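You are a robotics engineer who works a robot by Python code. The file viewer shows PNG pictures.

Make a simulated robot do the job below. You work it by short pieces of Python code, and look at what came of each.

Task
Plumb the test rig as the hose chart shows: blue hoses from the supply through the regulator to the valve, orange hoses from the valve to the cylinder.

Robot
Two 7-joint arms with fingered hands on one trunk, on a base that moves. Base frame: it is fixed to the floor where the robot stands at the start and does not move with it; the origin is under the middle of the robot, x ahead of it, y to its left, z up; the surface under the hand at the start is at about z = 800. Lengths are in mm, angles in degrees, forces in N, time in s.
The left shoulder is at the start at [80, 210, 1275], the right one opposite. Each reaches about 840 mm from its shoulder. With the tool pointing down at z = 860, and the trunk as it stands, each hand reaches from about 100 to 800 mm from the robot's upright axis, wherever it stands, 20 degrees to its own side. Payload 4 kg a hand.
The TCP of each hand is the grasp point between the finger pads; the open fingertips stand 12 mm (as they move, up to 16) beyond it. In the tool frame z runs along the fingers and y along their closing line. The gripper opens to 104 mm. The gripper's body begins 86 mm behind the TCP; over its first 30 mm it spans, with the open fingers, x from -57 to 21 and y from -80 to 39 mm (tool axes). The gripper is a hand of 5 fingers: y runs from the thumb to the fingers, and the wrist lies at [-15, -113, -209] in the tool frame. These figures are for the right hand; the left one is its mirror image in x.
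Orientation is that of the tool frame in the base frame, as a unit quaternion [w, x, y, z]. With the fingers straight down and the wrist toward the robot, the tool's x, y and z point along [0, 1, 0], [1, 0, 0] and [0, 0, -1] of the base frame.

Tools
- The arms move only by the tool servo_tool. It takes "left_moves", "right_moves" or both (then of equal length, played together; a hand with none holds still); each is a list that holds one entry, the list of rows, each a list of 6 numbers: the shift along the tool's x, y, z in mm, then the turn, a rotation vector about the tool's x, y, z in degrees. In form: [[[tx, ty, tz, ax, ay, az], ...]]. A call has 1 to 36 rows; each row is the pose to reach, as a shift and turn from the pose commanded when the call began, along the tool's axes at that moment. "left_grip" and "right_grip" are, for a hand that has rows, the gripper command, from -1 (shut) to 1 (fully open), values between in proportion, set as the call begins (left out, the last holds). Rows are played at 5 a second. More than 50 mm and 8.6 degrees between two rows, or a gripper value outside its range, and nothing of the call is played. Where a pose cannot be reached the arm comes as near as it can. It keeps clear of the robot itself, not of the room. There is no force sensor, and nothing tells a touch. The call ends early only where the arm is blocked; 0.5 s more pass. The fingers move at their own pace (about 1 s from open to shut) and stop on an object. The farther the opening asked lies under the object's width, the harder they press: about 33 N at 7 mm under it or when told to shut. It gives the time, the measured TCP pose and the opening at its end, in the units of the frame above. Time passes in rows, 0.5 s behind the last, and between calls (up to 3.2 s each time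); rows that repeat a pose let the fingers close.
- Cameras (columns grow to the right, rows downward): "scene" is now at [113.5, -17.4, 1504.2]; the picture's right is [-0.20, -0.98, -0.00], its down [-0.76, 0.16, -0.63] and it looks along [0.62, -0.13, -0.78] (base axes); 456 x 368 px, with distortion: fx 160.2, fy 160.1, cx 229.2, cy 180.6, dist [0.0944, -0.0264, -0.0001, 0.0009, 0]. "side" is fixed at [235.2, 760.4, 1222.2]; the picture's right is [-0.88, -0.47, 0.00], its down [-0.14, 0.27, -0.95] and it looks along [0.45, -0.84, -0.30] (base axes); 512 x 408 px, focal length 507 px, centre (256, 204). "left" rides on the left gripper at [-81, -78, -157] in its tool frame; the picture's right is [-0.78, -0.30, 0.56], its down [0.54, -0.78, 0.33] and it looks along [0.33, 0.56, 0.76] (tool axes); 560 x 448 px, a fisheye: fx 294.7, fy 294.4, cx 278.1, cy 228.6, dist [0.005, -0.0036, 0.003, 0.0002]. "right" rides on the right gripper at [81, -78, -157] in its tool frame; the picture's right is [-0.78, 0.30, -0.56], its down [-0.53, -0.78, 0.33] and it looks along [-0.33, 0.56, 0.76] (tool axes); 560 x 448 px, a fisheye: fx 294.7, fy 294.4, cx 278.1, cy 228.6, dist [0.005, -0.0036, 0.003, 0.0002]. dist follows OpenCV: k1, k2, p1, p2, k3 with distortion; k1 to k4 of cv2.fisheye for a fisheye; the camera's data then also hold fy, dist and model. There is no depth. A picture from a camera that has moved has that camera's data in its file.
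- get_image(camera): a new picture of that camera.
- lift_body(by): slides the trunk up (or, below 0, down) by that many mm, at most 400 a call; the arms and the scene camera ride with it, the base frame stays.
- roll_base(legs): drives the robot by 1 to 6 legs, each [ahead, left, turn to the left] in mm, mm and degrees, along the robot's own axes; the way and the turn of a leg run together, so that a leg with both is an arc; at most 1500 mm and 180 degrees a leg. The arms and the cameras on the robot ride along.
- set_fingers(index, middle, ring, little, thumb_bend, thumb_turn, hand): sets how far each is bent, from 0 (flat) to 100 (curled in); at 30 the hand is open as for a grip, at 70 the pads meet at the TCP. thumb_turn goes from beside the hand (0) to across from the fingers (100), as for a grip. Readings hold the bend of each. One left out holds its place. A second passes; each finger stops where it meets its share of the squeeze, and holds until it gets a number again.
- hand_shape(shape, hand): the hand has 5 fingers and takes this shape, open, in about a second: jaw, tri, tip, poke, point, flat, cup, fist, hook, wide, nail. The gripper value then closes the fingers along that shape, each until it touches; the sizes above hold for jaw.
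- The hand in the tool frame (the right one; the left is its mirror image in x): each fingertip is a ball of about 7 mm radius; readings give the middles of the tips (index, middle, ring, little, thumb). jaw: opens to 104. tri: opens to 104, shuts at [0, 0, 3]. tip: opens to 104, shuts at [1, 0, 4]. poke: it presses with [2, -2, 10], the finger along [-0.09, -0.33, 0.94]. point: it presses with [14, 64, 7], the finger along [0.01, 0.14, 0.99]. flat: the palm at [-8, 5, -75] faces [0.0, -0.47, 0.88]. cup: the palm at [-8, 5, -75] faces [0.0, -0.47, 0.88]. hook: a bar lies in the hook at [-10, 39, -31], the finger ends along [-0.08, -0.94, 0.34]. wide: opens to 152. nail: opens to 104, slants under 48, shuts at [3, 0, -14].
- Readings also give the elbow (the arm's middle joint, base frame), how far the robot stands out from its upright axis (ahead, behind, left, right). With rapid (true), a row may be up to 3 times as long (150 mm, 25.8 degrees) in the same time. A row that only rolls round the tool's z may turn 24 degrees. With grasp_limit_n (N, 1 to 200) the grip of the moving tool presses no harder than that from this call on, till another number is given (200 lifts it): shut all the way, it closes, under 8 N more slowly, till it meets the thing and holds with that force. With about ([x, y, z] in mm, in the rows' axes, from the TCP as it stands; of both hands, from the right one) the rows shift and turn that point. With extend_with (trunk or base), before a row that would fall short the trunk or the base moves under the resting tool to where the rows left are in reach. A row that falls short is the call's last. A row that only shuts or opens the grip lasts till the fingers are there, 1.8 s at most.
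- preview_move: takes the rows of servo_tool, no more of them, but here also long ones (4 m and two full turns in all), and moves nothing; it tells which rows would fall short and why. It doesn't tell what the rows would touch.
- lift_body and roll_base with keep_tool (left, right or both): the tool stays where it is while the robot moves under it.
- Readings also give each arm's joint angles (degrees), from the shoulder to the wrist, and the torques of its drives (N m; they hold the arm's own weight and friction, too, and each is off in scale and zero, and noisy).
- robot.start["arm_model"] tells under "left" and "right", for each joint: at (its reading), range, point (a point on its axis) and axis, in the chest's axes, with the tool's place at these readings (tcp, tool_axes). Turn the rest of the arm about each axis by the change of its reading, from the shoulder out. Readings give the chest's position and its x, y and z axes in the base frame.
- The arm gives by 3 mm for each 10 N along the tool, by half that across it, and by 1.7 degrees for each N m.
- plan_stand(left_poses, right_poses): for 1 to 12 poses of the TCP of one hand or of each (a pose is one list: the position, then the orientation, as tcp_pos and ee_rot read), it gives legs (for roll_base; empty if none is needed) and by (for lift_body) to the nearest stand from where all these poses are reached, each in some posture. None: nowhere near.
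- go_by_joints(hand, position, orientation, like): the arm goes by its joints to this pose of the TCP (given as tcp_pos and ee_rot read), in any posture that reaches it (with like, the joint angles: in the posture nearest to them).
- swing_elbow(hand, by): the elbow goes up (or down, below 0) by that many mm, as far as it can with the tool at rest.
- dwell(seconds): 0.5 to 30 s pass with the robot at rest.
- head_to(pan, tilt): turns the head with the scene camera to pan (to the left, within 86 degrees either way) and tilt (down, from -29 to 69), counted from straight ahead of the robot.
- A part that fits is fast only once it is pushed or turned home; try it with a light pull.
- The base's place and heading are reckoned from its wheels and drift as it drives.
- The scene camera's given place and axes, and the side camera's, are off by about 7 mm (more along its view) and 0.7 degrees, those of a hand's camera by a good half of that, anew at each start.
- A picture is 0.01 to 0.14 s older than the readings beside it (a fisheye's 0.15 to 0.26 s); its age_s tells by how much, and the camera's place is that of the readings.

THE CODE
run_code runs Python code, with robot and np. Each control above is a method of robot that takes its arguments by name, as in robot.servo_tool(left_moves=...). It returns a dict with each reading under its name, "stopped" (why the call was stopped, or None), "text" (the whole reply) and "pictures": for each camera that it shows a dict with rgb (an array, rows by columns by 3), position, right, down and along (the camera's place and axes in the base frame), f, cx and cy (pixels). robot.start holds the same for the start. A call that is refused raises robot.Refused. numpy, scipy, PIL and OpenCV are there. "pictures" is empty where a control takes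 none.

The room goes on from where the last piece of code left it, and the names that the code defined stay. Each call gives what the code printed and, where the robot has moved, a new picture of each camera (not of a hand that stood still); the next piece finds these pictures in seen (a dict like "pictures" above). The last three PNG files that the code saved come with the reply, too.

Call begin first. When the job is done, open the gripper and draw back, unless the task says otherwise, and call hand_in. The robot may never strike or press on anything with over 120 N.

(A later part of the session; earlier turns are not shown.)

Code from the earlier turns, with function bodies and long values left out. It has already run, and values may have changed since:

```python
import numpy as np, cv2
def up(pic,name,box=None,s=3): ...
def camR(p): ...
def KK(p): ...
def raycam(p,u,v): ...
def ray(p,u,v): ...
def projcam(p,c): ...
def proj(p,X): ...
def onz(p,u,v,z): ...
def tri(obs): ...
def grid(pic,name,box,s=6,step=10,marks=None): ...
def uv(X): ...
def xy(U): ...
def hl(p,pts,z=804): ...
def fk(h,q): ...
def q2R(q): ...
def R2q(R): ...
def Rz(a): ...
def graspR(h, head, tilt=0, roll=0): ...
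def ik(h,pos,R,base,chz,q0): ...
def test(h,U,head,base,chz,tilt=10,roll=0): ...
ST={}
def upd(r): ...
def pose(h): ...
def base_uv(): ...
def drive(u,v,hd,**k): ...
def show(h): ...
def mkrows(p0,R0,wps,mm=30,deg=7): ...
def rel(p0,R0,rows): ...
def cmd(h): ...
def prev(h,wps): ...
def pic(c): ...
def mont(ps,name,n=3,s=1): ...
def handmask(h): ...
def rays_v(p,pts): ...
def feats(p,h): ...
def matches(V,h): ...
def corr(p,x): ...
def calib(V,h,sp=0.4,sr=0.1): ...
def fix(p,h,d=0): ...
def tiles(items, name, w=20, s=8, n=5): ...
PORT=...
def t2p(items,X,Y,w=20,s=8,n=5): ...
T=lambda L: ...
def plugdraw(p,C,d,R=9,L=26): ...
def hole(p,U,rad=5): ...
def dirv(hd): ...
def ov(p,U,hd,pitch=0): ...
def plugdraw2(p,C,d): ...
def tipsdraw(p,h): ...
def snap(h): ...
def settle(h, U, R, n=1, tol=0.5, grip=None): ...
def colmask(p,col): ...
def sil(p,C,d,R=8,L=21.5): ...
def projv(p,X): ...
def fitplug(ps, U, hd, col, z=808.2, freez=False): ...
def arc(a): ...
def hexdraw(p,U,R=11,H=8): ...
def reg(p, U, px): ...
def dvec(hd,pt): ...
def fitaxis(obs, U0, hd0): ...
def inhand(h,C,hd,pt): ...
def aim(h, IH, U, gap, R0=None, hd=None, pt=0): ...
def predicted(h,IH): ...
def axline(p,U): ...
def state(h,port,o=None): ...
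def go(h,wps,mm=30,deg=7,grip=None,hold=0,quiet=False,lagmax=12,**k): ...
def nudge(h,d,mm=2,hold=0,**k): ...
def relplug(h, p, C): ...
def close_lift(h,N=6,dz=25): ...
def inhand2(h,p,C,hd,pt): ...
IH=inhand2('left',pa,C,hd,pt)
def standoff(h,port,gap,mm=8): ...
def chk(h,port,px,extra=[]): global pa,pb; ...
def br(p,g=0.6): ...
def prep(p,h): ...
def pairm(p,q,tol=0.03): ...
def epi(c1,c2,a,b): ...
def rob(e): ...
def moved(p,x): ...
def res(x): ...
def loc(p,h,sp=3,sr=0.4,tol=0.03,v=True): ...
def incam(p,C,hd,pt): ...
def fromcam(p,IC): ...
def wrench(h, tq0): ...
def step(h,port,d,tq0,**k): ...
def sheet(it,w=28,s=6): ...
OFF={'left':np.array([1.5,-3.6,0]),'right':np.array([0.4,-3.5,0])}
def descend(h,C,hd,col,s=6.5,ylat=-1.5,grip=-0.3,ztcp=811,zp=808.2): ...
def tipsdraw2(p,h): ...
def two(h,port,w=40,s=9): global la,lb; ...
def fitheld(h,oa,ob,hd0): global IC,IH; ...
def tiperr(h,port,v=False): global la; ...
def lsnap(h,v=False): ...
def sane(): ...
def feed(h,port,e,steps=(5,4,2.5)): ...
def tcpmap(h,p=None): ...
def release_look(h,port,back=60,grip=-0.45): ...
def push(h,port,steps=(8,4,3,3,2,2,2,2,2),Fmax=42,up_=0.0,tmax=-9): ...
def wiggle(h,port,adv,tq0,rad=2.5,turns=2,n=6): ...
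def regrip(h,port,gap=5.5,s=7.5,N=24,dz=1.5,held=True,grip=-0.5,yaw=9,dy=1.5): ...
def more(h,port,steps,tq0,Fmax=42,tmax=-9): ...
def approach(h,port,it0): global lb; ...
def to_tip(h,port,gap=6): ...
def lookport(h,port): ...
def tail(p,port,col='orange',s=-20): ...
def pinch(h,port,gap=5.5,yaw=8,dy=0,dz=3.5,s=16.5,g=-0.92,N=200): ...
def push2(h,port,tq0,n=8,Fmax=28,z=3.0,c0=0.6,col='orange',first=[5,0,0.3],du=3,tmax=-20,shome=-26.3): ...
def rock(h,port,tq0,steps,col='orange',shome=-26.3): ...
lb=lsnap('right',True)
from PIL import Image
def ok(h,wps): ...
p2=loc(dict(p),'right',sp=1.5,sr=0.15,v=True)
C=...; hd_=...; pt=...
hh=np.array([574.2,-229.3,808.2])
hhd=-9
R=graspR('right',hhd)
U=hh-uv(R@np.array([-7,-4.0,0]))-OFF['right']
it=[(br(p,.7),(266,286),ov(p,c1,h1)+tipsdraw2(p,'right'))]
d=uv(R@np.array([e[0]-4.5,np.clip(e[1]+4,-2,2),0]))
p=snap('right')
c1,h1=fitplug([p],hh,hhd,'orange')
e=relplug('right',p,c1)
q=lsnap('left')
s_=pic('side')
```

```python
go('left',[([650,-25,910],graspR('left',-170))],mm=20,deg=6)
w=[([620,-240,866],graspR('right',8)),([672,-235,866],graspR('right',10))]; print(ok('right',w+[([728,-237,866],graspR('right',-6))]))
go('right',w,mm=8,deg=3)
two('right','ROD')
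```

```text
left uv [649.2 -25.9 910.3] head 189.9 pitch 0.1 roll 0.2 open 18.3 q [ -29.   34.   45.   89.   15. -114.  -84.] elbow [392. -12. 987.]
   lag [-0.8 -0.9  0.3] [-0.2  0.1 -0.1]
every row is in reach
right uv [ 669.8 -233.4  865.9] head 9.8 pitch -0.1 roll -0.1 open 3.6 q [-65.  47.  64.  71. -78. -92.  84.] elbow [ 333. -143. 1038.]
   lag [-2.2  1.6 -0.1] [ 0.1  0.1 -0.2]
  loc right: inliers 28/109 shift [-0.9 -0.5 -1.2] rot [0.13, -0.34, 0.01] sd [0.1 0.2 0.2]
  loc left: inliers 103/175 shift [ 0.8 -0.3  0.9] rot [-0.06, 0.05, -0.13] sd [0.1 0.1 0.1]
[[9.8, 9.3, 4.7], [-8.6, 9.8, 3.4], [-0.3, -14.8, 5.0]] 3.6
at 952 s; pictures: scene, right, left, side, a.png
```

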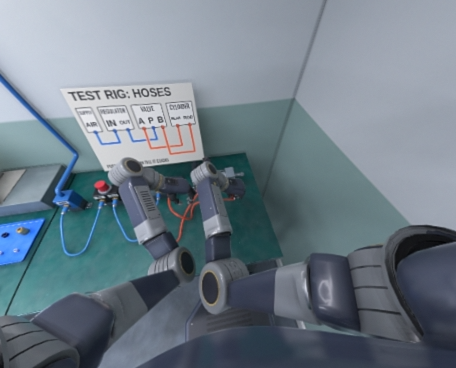

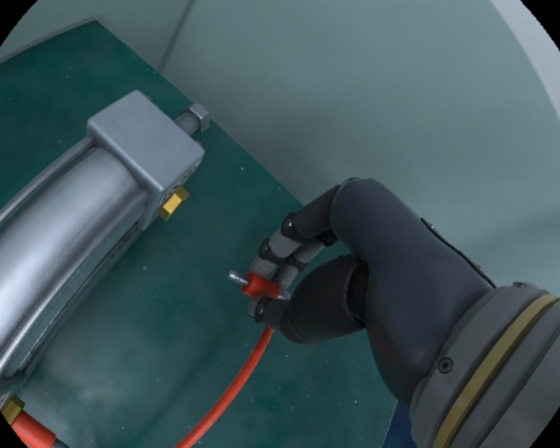

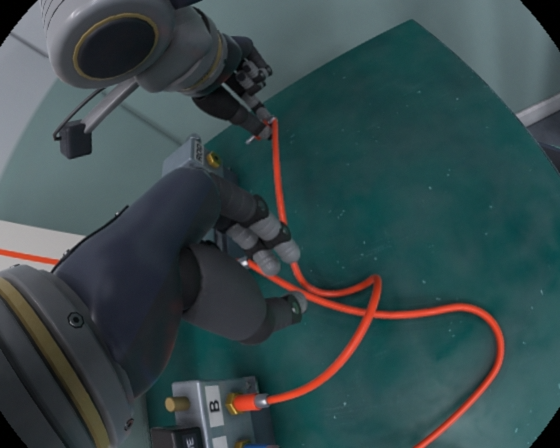

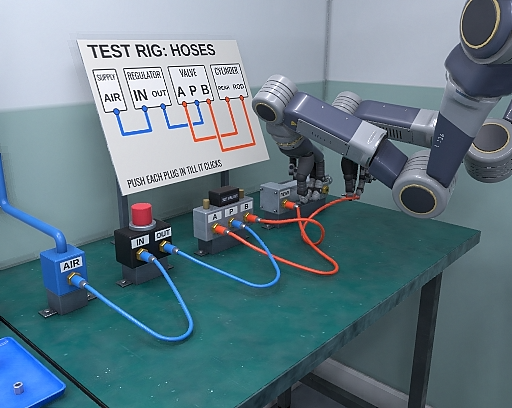

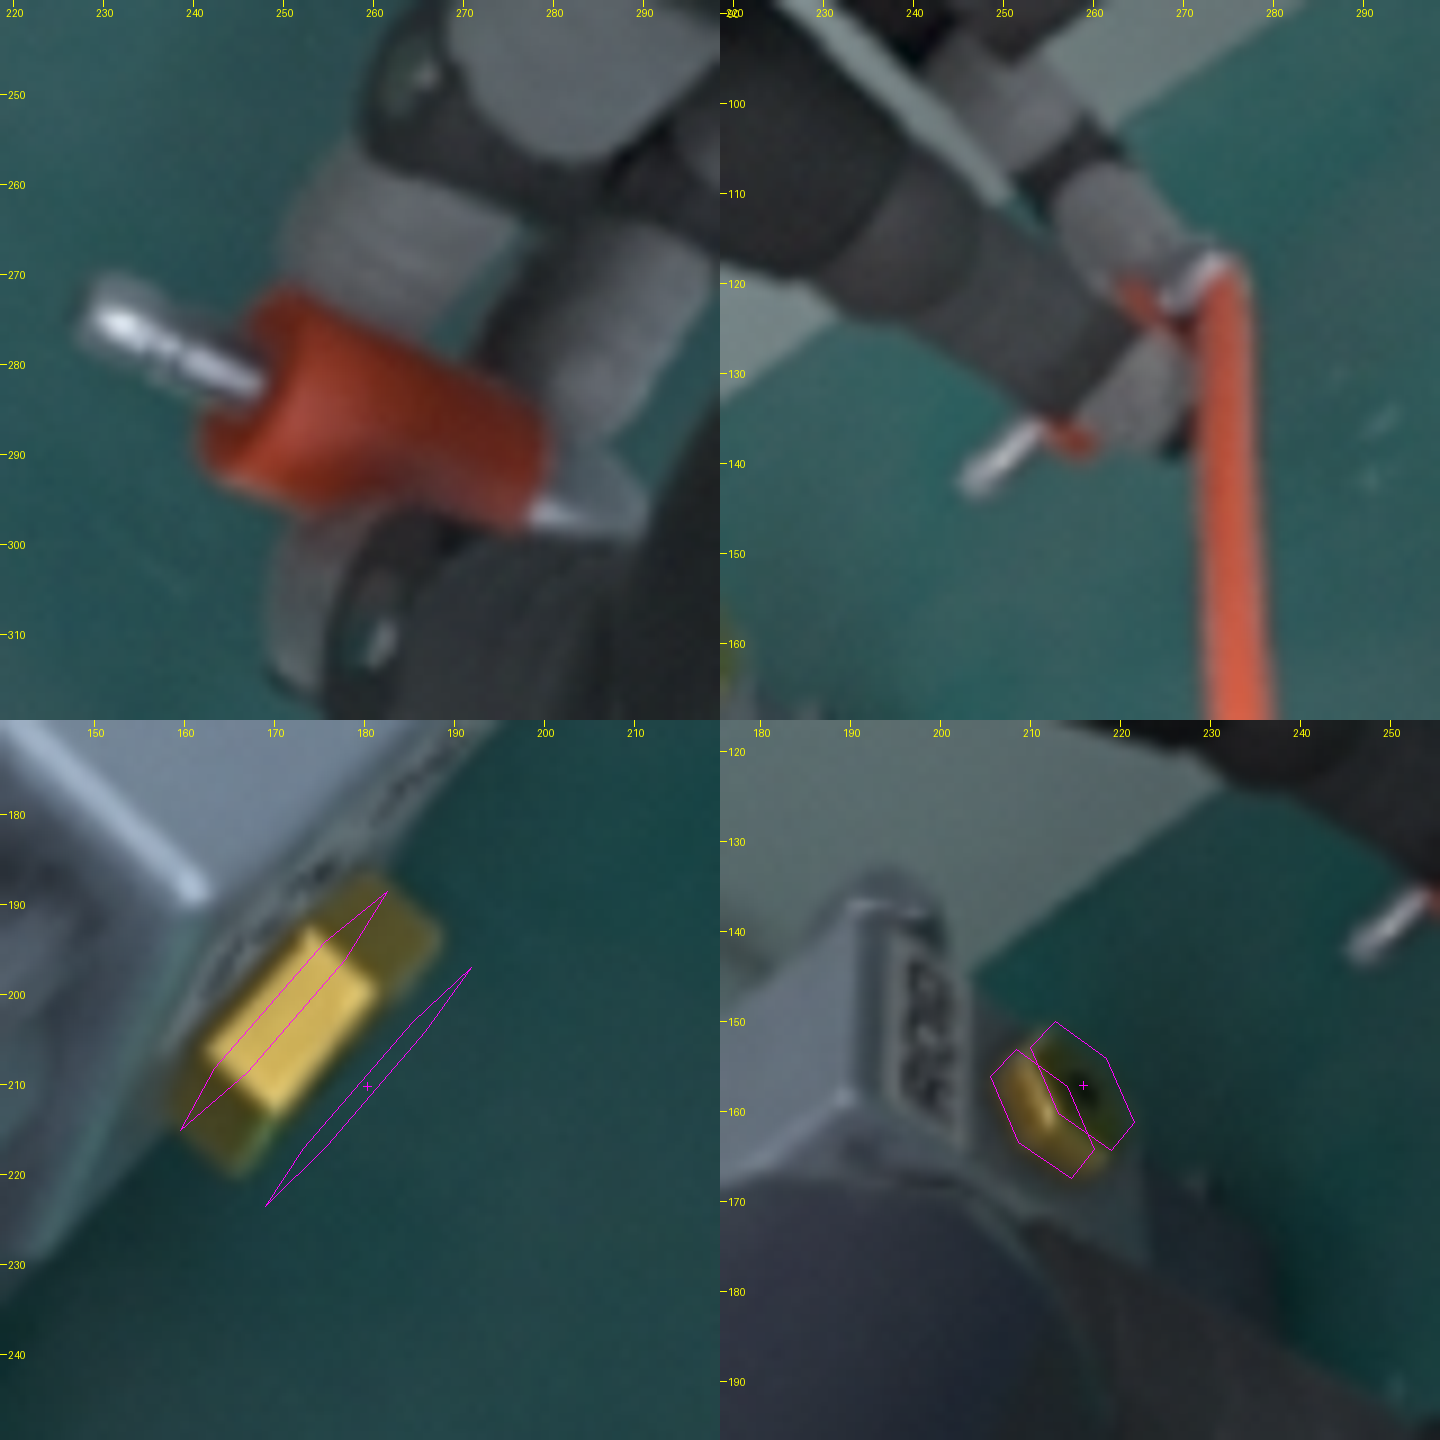

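```python
s_=pic('side')
print('side check',proj(s_,xy(PORT['B']-[11,0,0])),proj(s_,xy(PORT['REAR']-[11,0,0])),proj(s_,xy([676,-236,862])))
L=[(277,160),(283,220),(297,272),(325,293),(360,287),(378,278),(372,305),(350,350),(310,388)]
cur=[]
for px in L:
    cur.append(np.array([proj(s_,onz(lb,*px,z)) for z in (803,815,830,845,860)]))
    print(px,[tuple(np.round(uv(onz(lb,*px,z))[:2]).astype(int)) for z in (803,830,860)])
from PIL import ImageDraw
x0,y0,S=240,175,9
im=Image.fromarray(s_['rgb'][y0:y0+110,x0:x0+135]).resize((135*S,110*S),Image.BICUBIC); d=ImageDraw.Draw(im)
for k,c in enumerate(cur):
    P=[((a-x0+.5)*S,(b-y0+.5)*S) for a,b in c]; d.line(P,fill='yellow')
    for a,b in P: d.ellipse([a-2,b-2,a+2,b+2],fill='yellow')
    d.text(P[0],str(k),fill='white')
im.save('a.png')
```

```text
side check [253.6 220.1] [291.4 206.2] [351.3 196. ]
(277, 160) [(np.int64(690), np.int64(-231)), (np.int64(676), np.int64(-203)), (np.int64(662), np.int64(-172))]
(283, 220) [(np.int64(698), np.int64(-139)), (np.int64(684), np.int64(-121)), (np.int64(668), np.int64(-100))]
(297, 272) [(np.int64(693), np.int64(-71)), (np.int64(680), np.int64(-60)), (np.int64(665), np.int64(-47))]
(325, 293) [(np.int64(667), np.int64(-39)), (np.int64(657), np.int64(-31)), (np.int64(644), np.int64(-22))]
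(360, 287) [(np.int64(631), np.int64(-33)), (np.int64(624), np.int64(-25)), (np.int64(616), np.int64(-17))]
(378, 278) [(np.int64(612), np.int64(-35)), (np.int64(607), np.int64(-27)), (np.int64(601), np.int64(-19))]
(372, 305) [(np.int64(625), np.int64(-12)), (np.int64(618), np.int64(-7)), (np.int64(611), np.int64(-1))]
(350, 350) [(np.int64(655), np.int64(22)), (np.int64(646), np.int64(24)), (np.int64(635), np.int64(26))]
(310, 388) [(np.int64(703), np.int64(50)), (np.int64(689), np.int64(49)), (np.int64(672), np.int64(48))]
at 952 s; pictures: a.png
```

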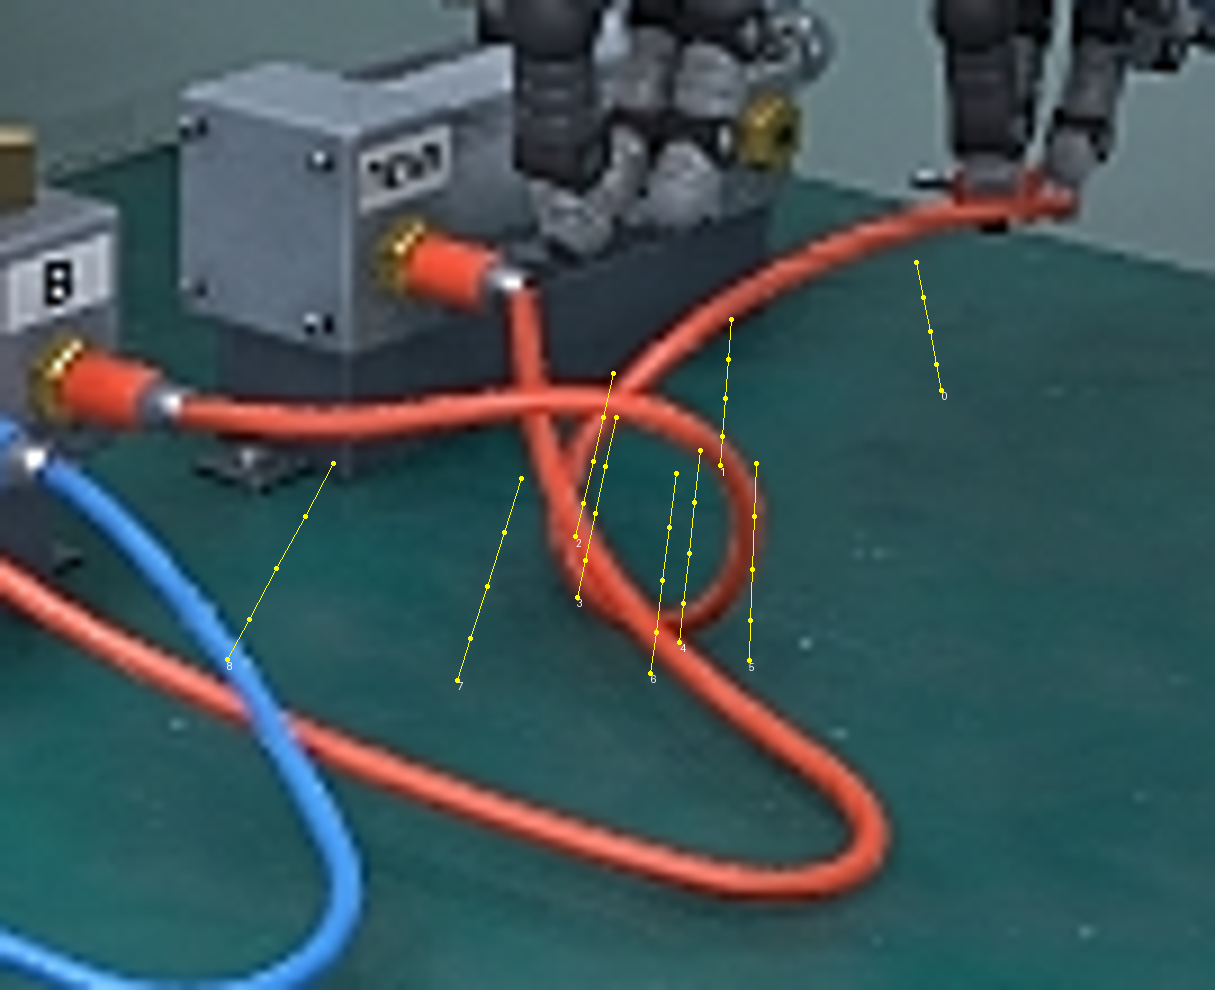

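```python
w=[([640,-290,862],graspR('right',8)),([625,-345,855],graspR('right',8))]; print(ok('right',w))
go('right',w,mm=8,deg=3); print([ST['right_fingertips'][i] for i in (0,1,4)],ST['right_opening'])
q=lsnap('left'); s_=pic('side')
tiles([(q,(320,250),[]),(s_,(320,220),[])],'a.png',w=150,s=2,n=2) if False else None
im=Image.new('RGB',(1400,800)); im.paste(Image.fromarray(q['rgb'][40:440,200:520]).resize((640,800),Image.BICUBIC),(0,0)); im.paste(Image.fromarray(s_['rgb'][150:300,240:430]).resize((760,600),Image.BICUBIC),(640,0)); im.save('a.png')
```

```text
every row is in reach
right uv [ 623.4 -344.7  856.8] head 7.8 pitch -0.0 roll -0.3 open 3.6 q [-69.  35.  74.  91. -69. -89.  71.] elbow [ 303. -180.  998.]
   lag [-1.6  0.3  1.8] [ 0.3 -0.  -0.2]
[[9.8, 9.3, 4.7], [-8.6, 9.8, 3.4], [-0.3, -14.8, 5.0]] 3.6
at 956 s; pictures: scene, right, side, a.png
```

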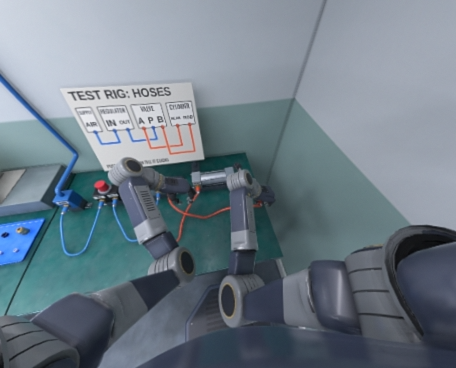

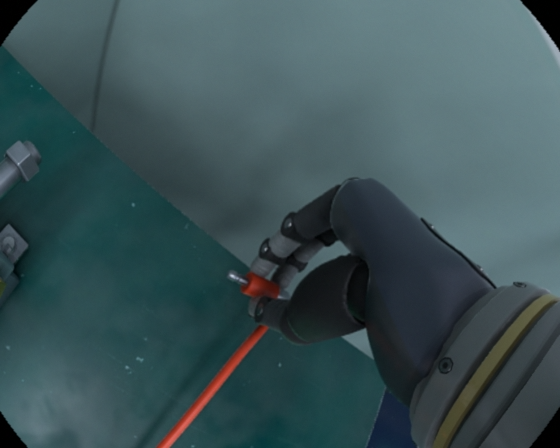

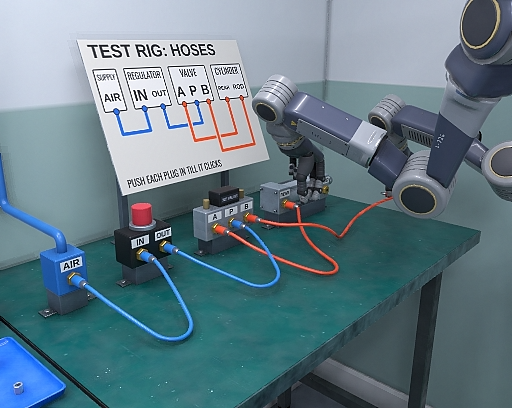

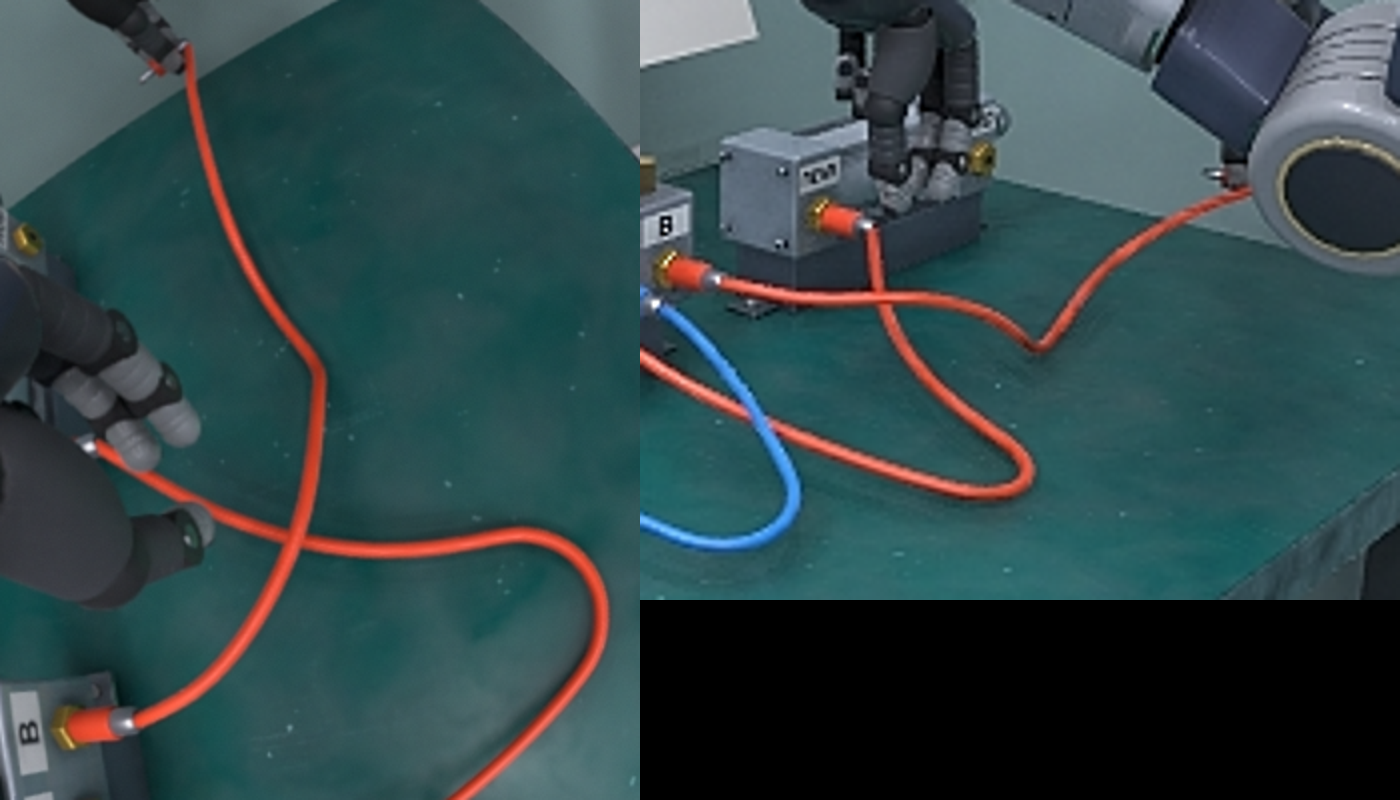

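```python
w=[([695,-335,852],graspR('right',8)),([692,-285,855],graspR('right',8)),([682,-235,866],graspR('right',8))]; print(ok('right',w))
go('right',w,mm=7,deg=3); print([ST['right_fingertips'][i] for i in (0,1,4)],ST['right_opening'])
q=lsnap('left'); s_=pic('side')
im=Image.new('RGB',(1400,800)); im.paste(Image.fromarray(q['rgb'][40:440,200:520]).resize((640,800),Image.BICUBIC),(0,0)); im.paste(Image.fromarray(s_['rgb'][150:300,240:430]).resize((760,600),Image.BICUBIC),(640,0)); im.save('a.png')
```

```text
every row is in reach
right uv [ 679.8 -234.2  866.1] head 7.8 pitch -0.1 roll -0.2 open 3.6 q [-62.  49.  63.  68. -80. -92.  86.] elbow [ 350. -142. 1042.]
   lag [-2.2  0.8  0.1] [ 0.2  0.1 -0.2]
[[9.8, 9.3, 4.7], [-8.6, 9.8, 3.4], [-0.3, -14.8, 5.0]] 3.6
at 962 s; pictures: scene, right, side, a.png
```

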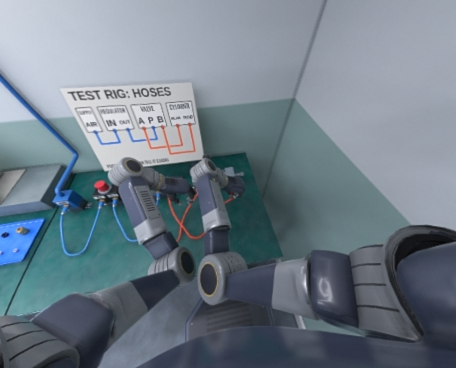

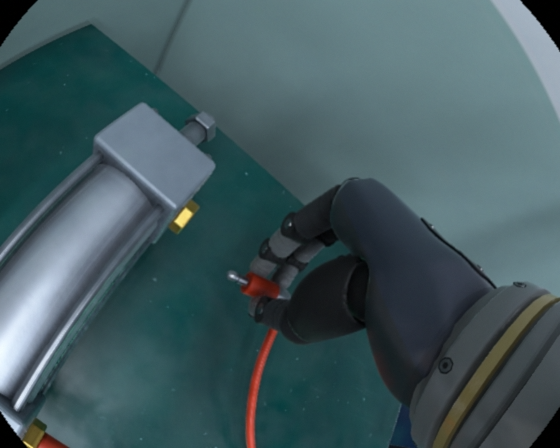

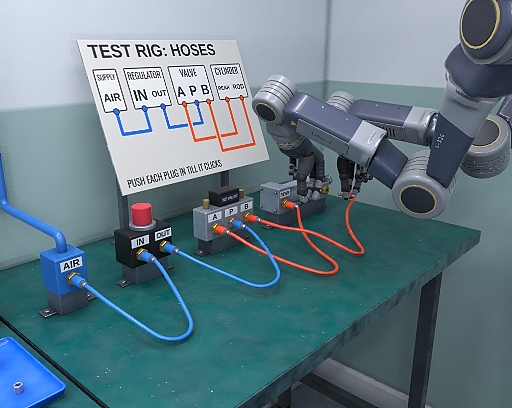

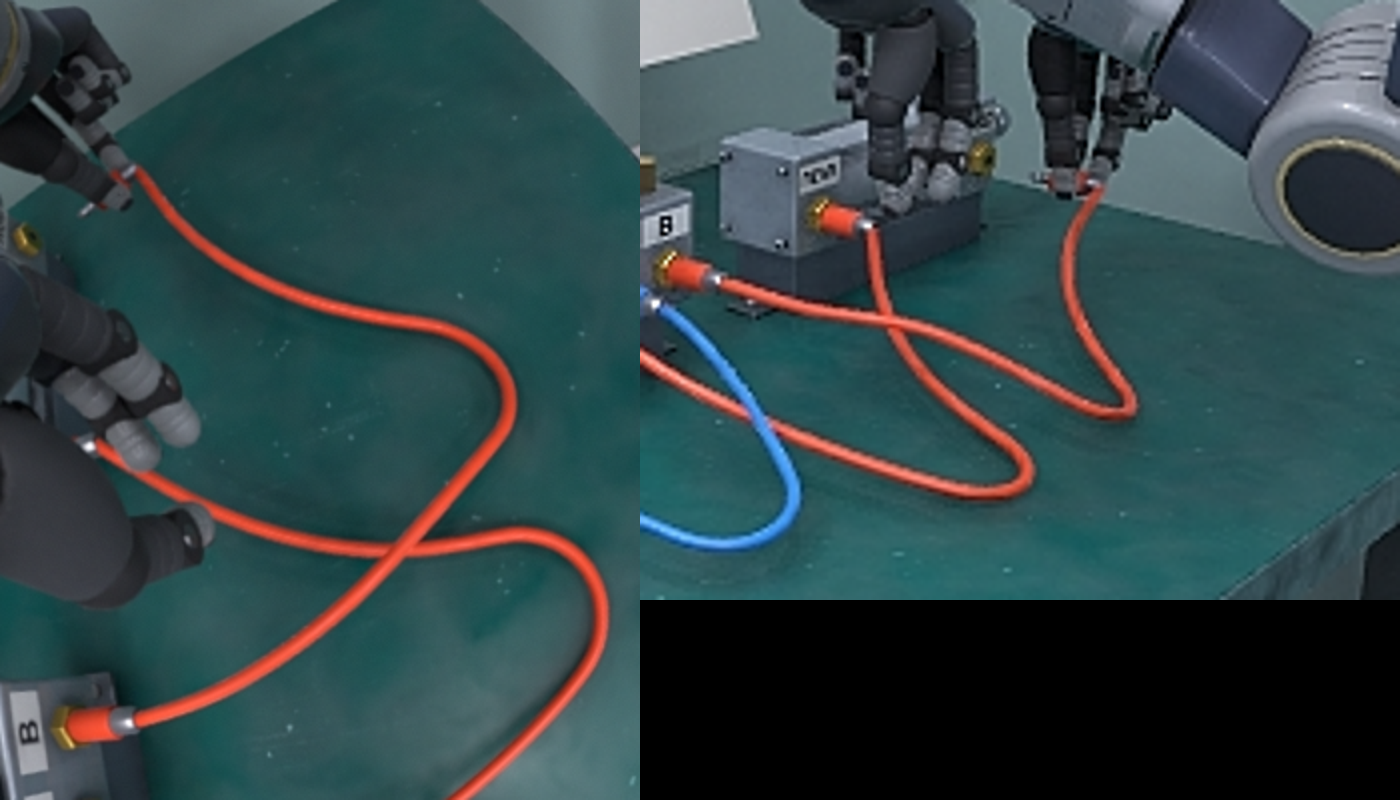

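```python
OFF['right']=np.array([2.5,-0.5,-1.0])
la=snap('right'); la['position']=la['position']+xy(OFF['right']); lb=lsnap('left',True); t=xy(tcpmap('right',la)[0]); port='ROD'
tiles([(br(la,.7),(259,282),[]),(br(lb,.6),proj(lb,t+xy([6,0,-4])),[]),(br(la,.7),proj(la,xy(PORT[port])),hexdraw(la,PORT[port])),(br(lb,.6),proj(lb,xy(PORT[port])),hexdraw(lb,PORT[port]))],'a.png',w=34,s=10,n=2)
print(proj(la,xy(PORT[port])),proj(lb,xy(PORT[port])))
```

```text
  loc left: inliers 85/160 shift [ 1.4 -0.1  1.5] rot [0.03, 0.18, -0.24] sd [0.1 0.2 0.2]
[191.9 224.1] [216.  157.3]
at 963 s; pictures: scene, side, a.png
```

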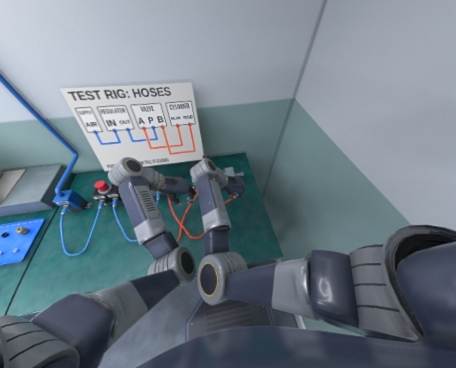

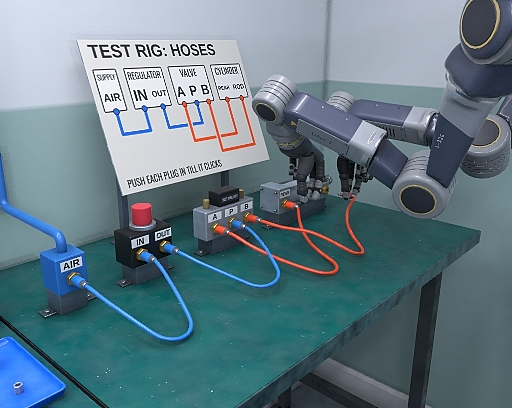

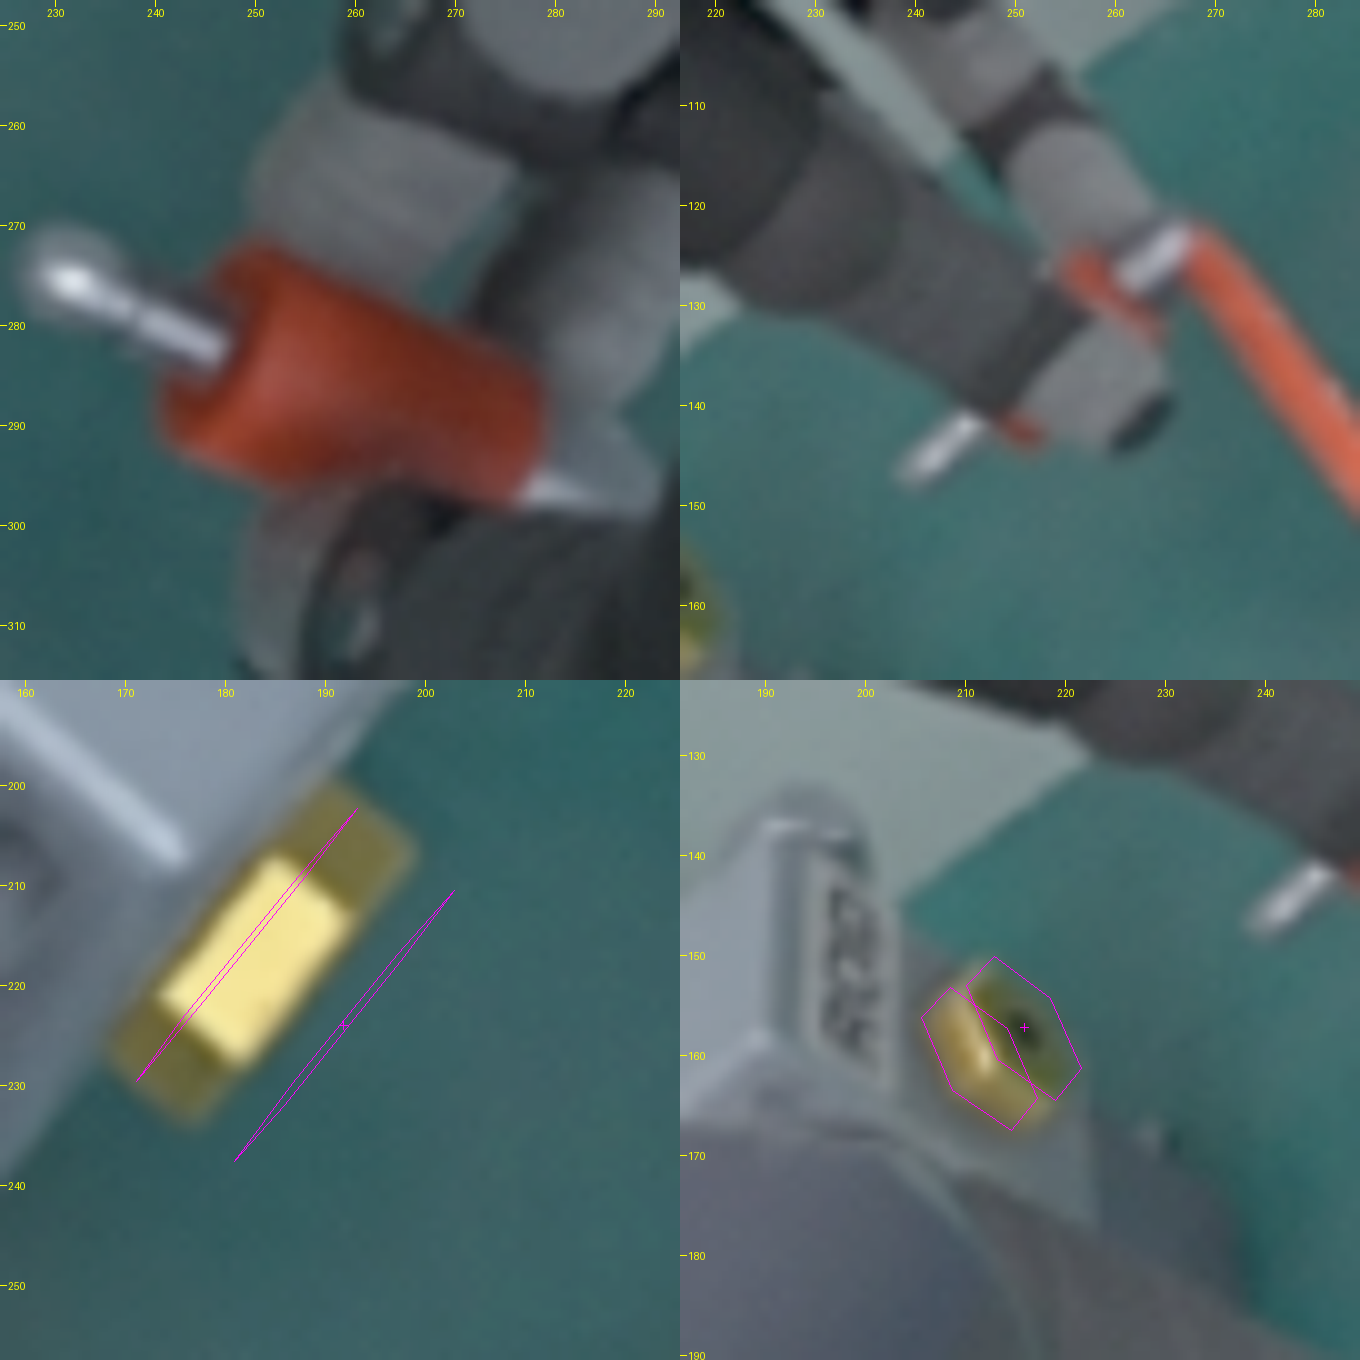

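```python
la=prep(reg(la,PORT['ROD'],(188.1,220.5)),'right'); lb=prep(reg(lb,PORT['ROD'],(215.6,157.6)),'left')
OFF['right']=tcpmap('right',la)[0]-uv(pose('right')[0]); print('OFF',OFF['right'])
it0=fitheld('right',[(231.7,275.0),(246.3,281.8),None],[(240.7,146.7),(247.7,141.2),(268.5,124)],10); sane()
tiles(it0,'a.png',w=36,s=9,n=2)
U,R=aim('right',IH,PORT['ROD'],-9); print(U,ok('right',[(U-OFF['right'],R)]))
```

```text
reg shift [-3.3  0.2 -0.1]
  reg shift [-0.6 -0.3 -0.1]
OFF [-1.   0.9 -1. ]
C [ 682.5 -229.1  860.8] head 13.9 pitch 2.2 res [ 0.1  0.   0.2  0.2 -0.3 -0.1 -0.3 -0.3 -0.5 -0. ]
in tool [ 4.1 -3.9  4.2] [ 99.4 -10.6  -4.1]
[ 725.9 -238.1  865.7] every row is in reach
at 963 s; pictures: scene, side, a.png
```

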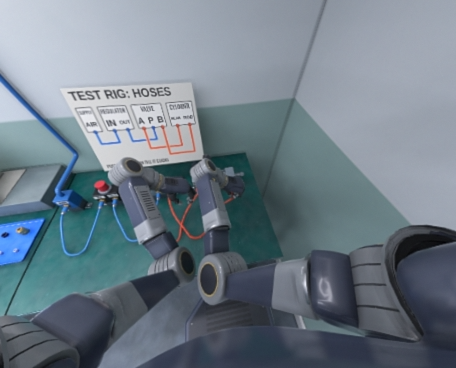

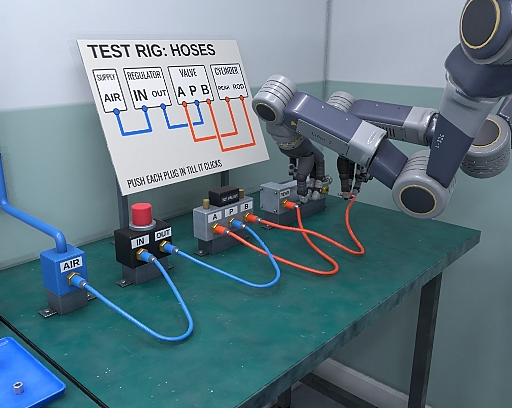

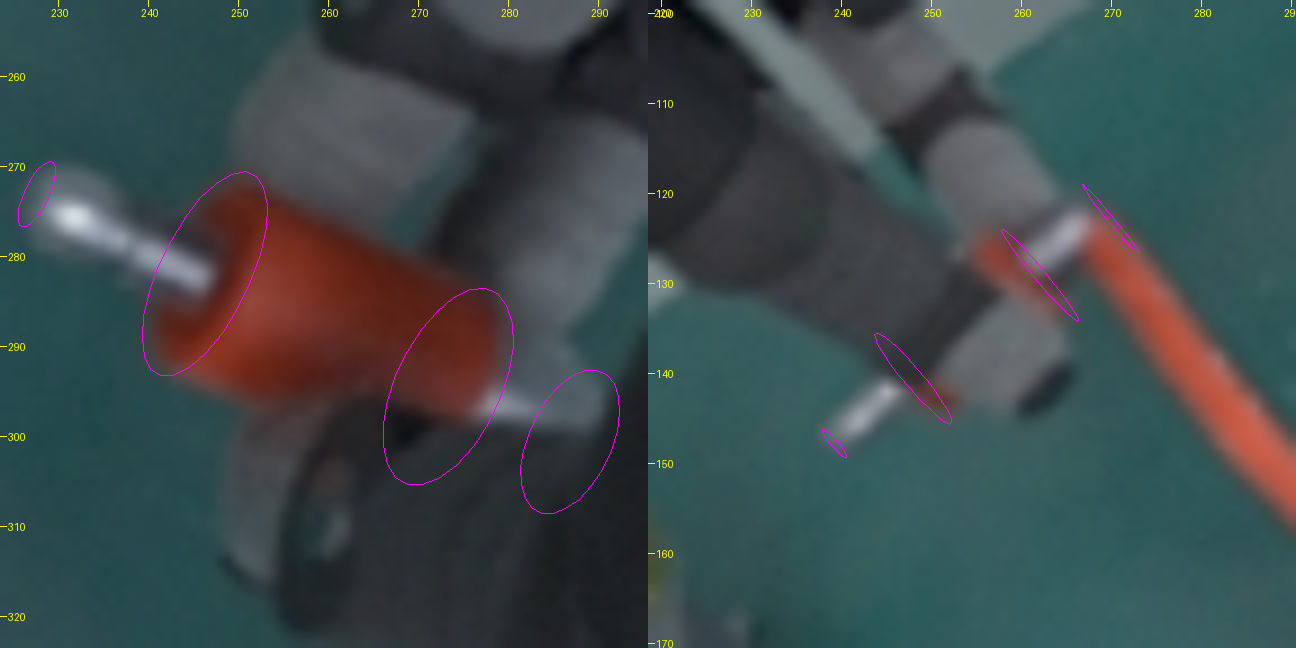

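```python
e=approach('right','ROD',it0)
```

```text
loc right: inliers 16/26 shift [-0.6 -0.3 -1.5] rot [-0.02, 0.2, 0.18] sd [0.7 0.8 0.4]
tip-port [-20.7   0.4   0.4] head 0.1 pitch -0.1
tip-port [-12.5   0.6   1.1] head 0.2 pitch 0.1
  loc right: inliers 19/54 shift [ 0.8 -0.5  0.3] rot [0.07, 0.08, 0.01] sd [0.3 0.3 0.4]
tip-port [-4.6  0.5  0.3] head 0.4 pitch 0.1
right uv [ 712.7 -236.5  866.9] head -5.6 pitch -2.3 roll 0.1 open 3.6 q [-49.  59.  63.  48. -85. -97. 101.] elbow [ 412. -145. 1079.]
at 969 s; pictures: scene, right, side, a.png
```

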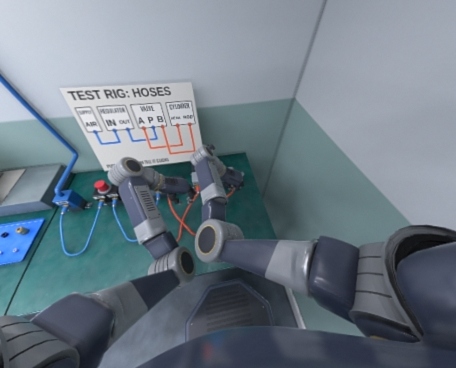

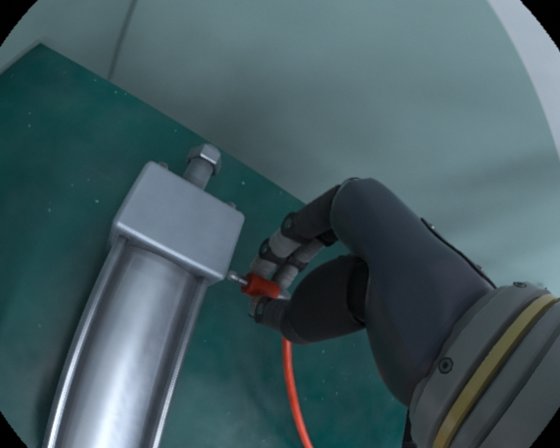

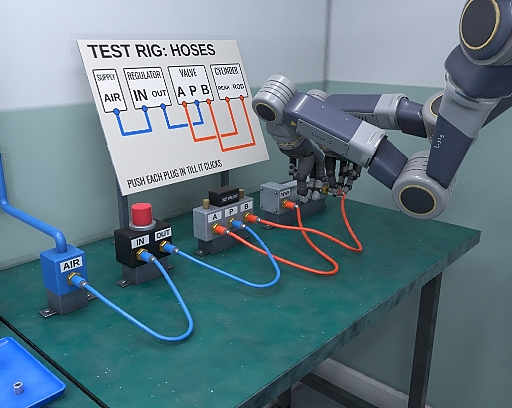

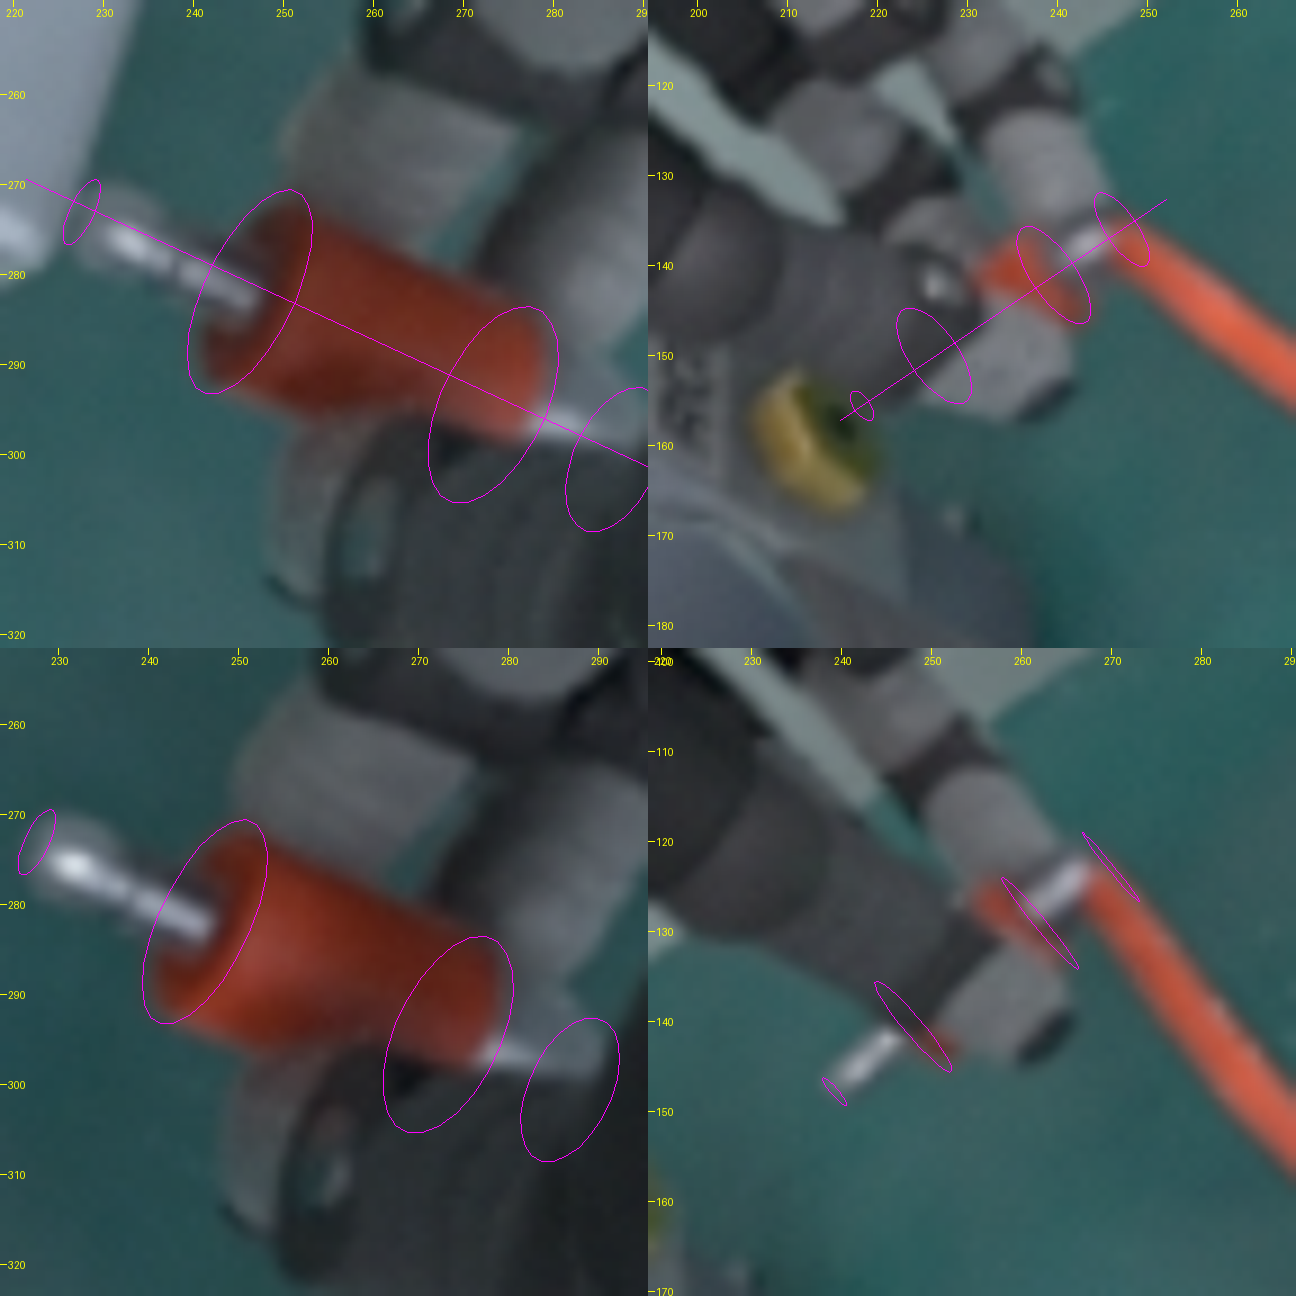

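```python
tq0=np.array(ST['right_joint torques']); it=[]
for d in ([3,-0.8,-0.4],[4,0,0],[3.5,0,0],[3,0,0]):
    it+=step('right','ROD',d,tq0)
    if wrench('right',tq0)[0]>5: break
sheet(it)
```

```text
tip-port [-2.8 -0.3 -1.2] head 0.4 pitch 0.1
     F [-0.1 -0.3 -0.5] lag [-1.   2.3  0.2] open 3.6
tip-port [ 2.5 -1.5  0.1] head 0.5 pitch 0.3
     F [-0.1 -0.1 -0.2] lag [-0.9  0.8  0.9] open 3.6
tip-port [ 3.3 -1.5 -1.1] head 0.2 pitch -0.2
     F [1.7 0.5 0.3] lag [-1.   1.4  1.4] open 3.5
tip-port [7.  1.7 2.3] head 0.0 pitch -0.2
     F [ 4.7  0.4 -0.1] lag [-2.1  1.5  0.3] open 3.3
at 974 s; pictures: scene, right, side, a.png
```

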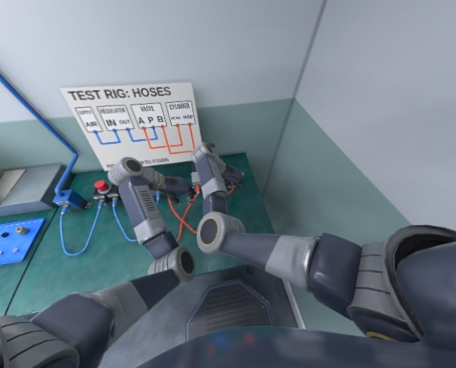

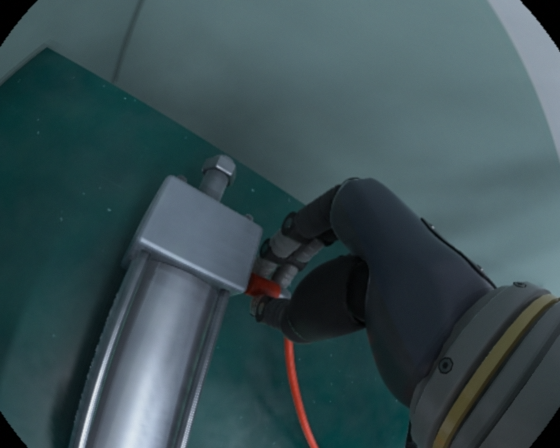

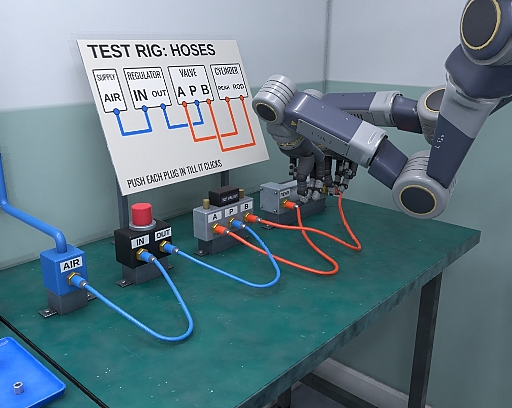

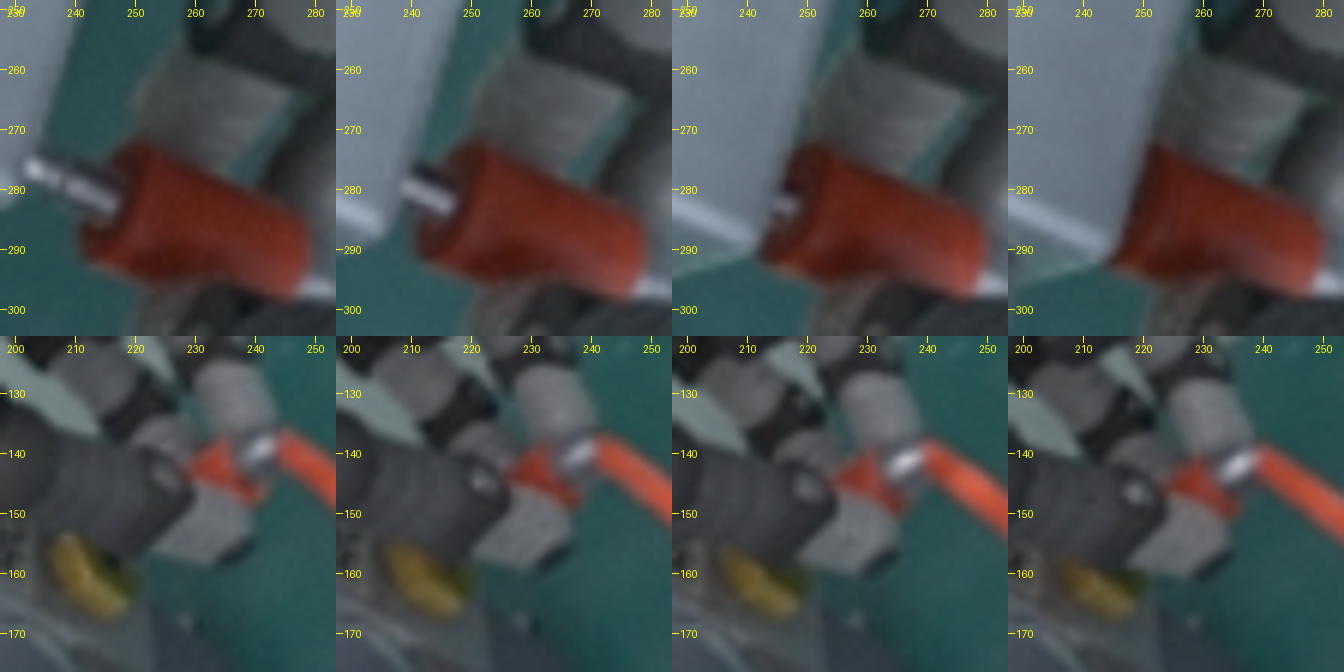

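```python
it=[]
for d in ([2,0,0],[2,0,0]):
    it+=step('right','ROD',d,tq0)
    if wrench('right',tq0)[0]>6.5: break
sheet(it); show('right')
```

```text
tip-port [10.3 -2.8 -1.4] head 0.5 pitch -0.1
     F [ 4.1 -0.6 -0. ] lag [-2.6  1.5  0.4] open 3.3
tip-port [ 7.7 -0.7 -0.2] head 0.4 pitch -0.2
     F [ 6.5 -1.   0. ] lag [-3.9  0.9  0.8] open 3.5
right uv [ 727.7 -239.7  866.1] head -5.7 pitch -2.5 roll -0.0 open 3.5 q [-44.  61.  62.  42. -86. -96. 102.] elbow [ 433. -153. 1088.]
at 976 s; pictures: scene, right, side, a.png
```

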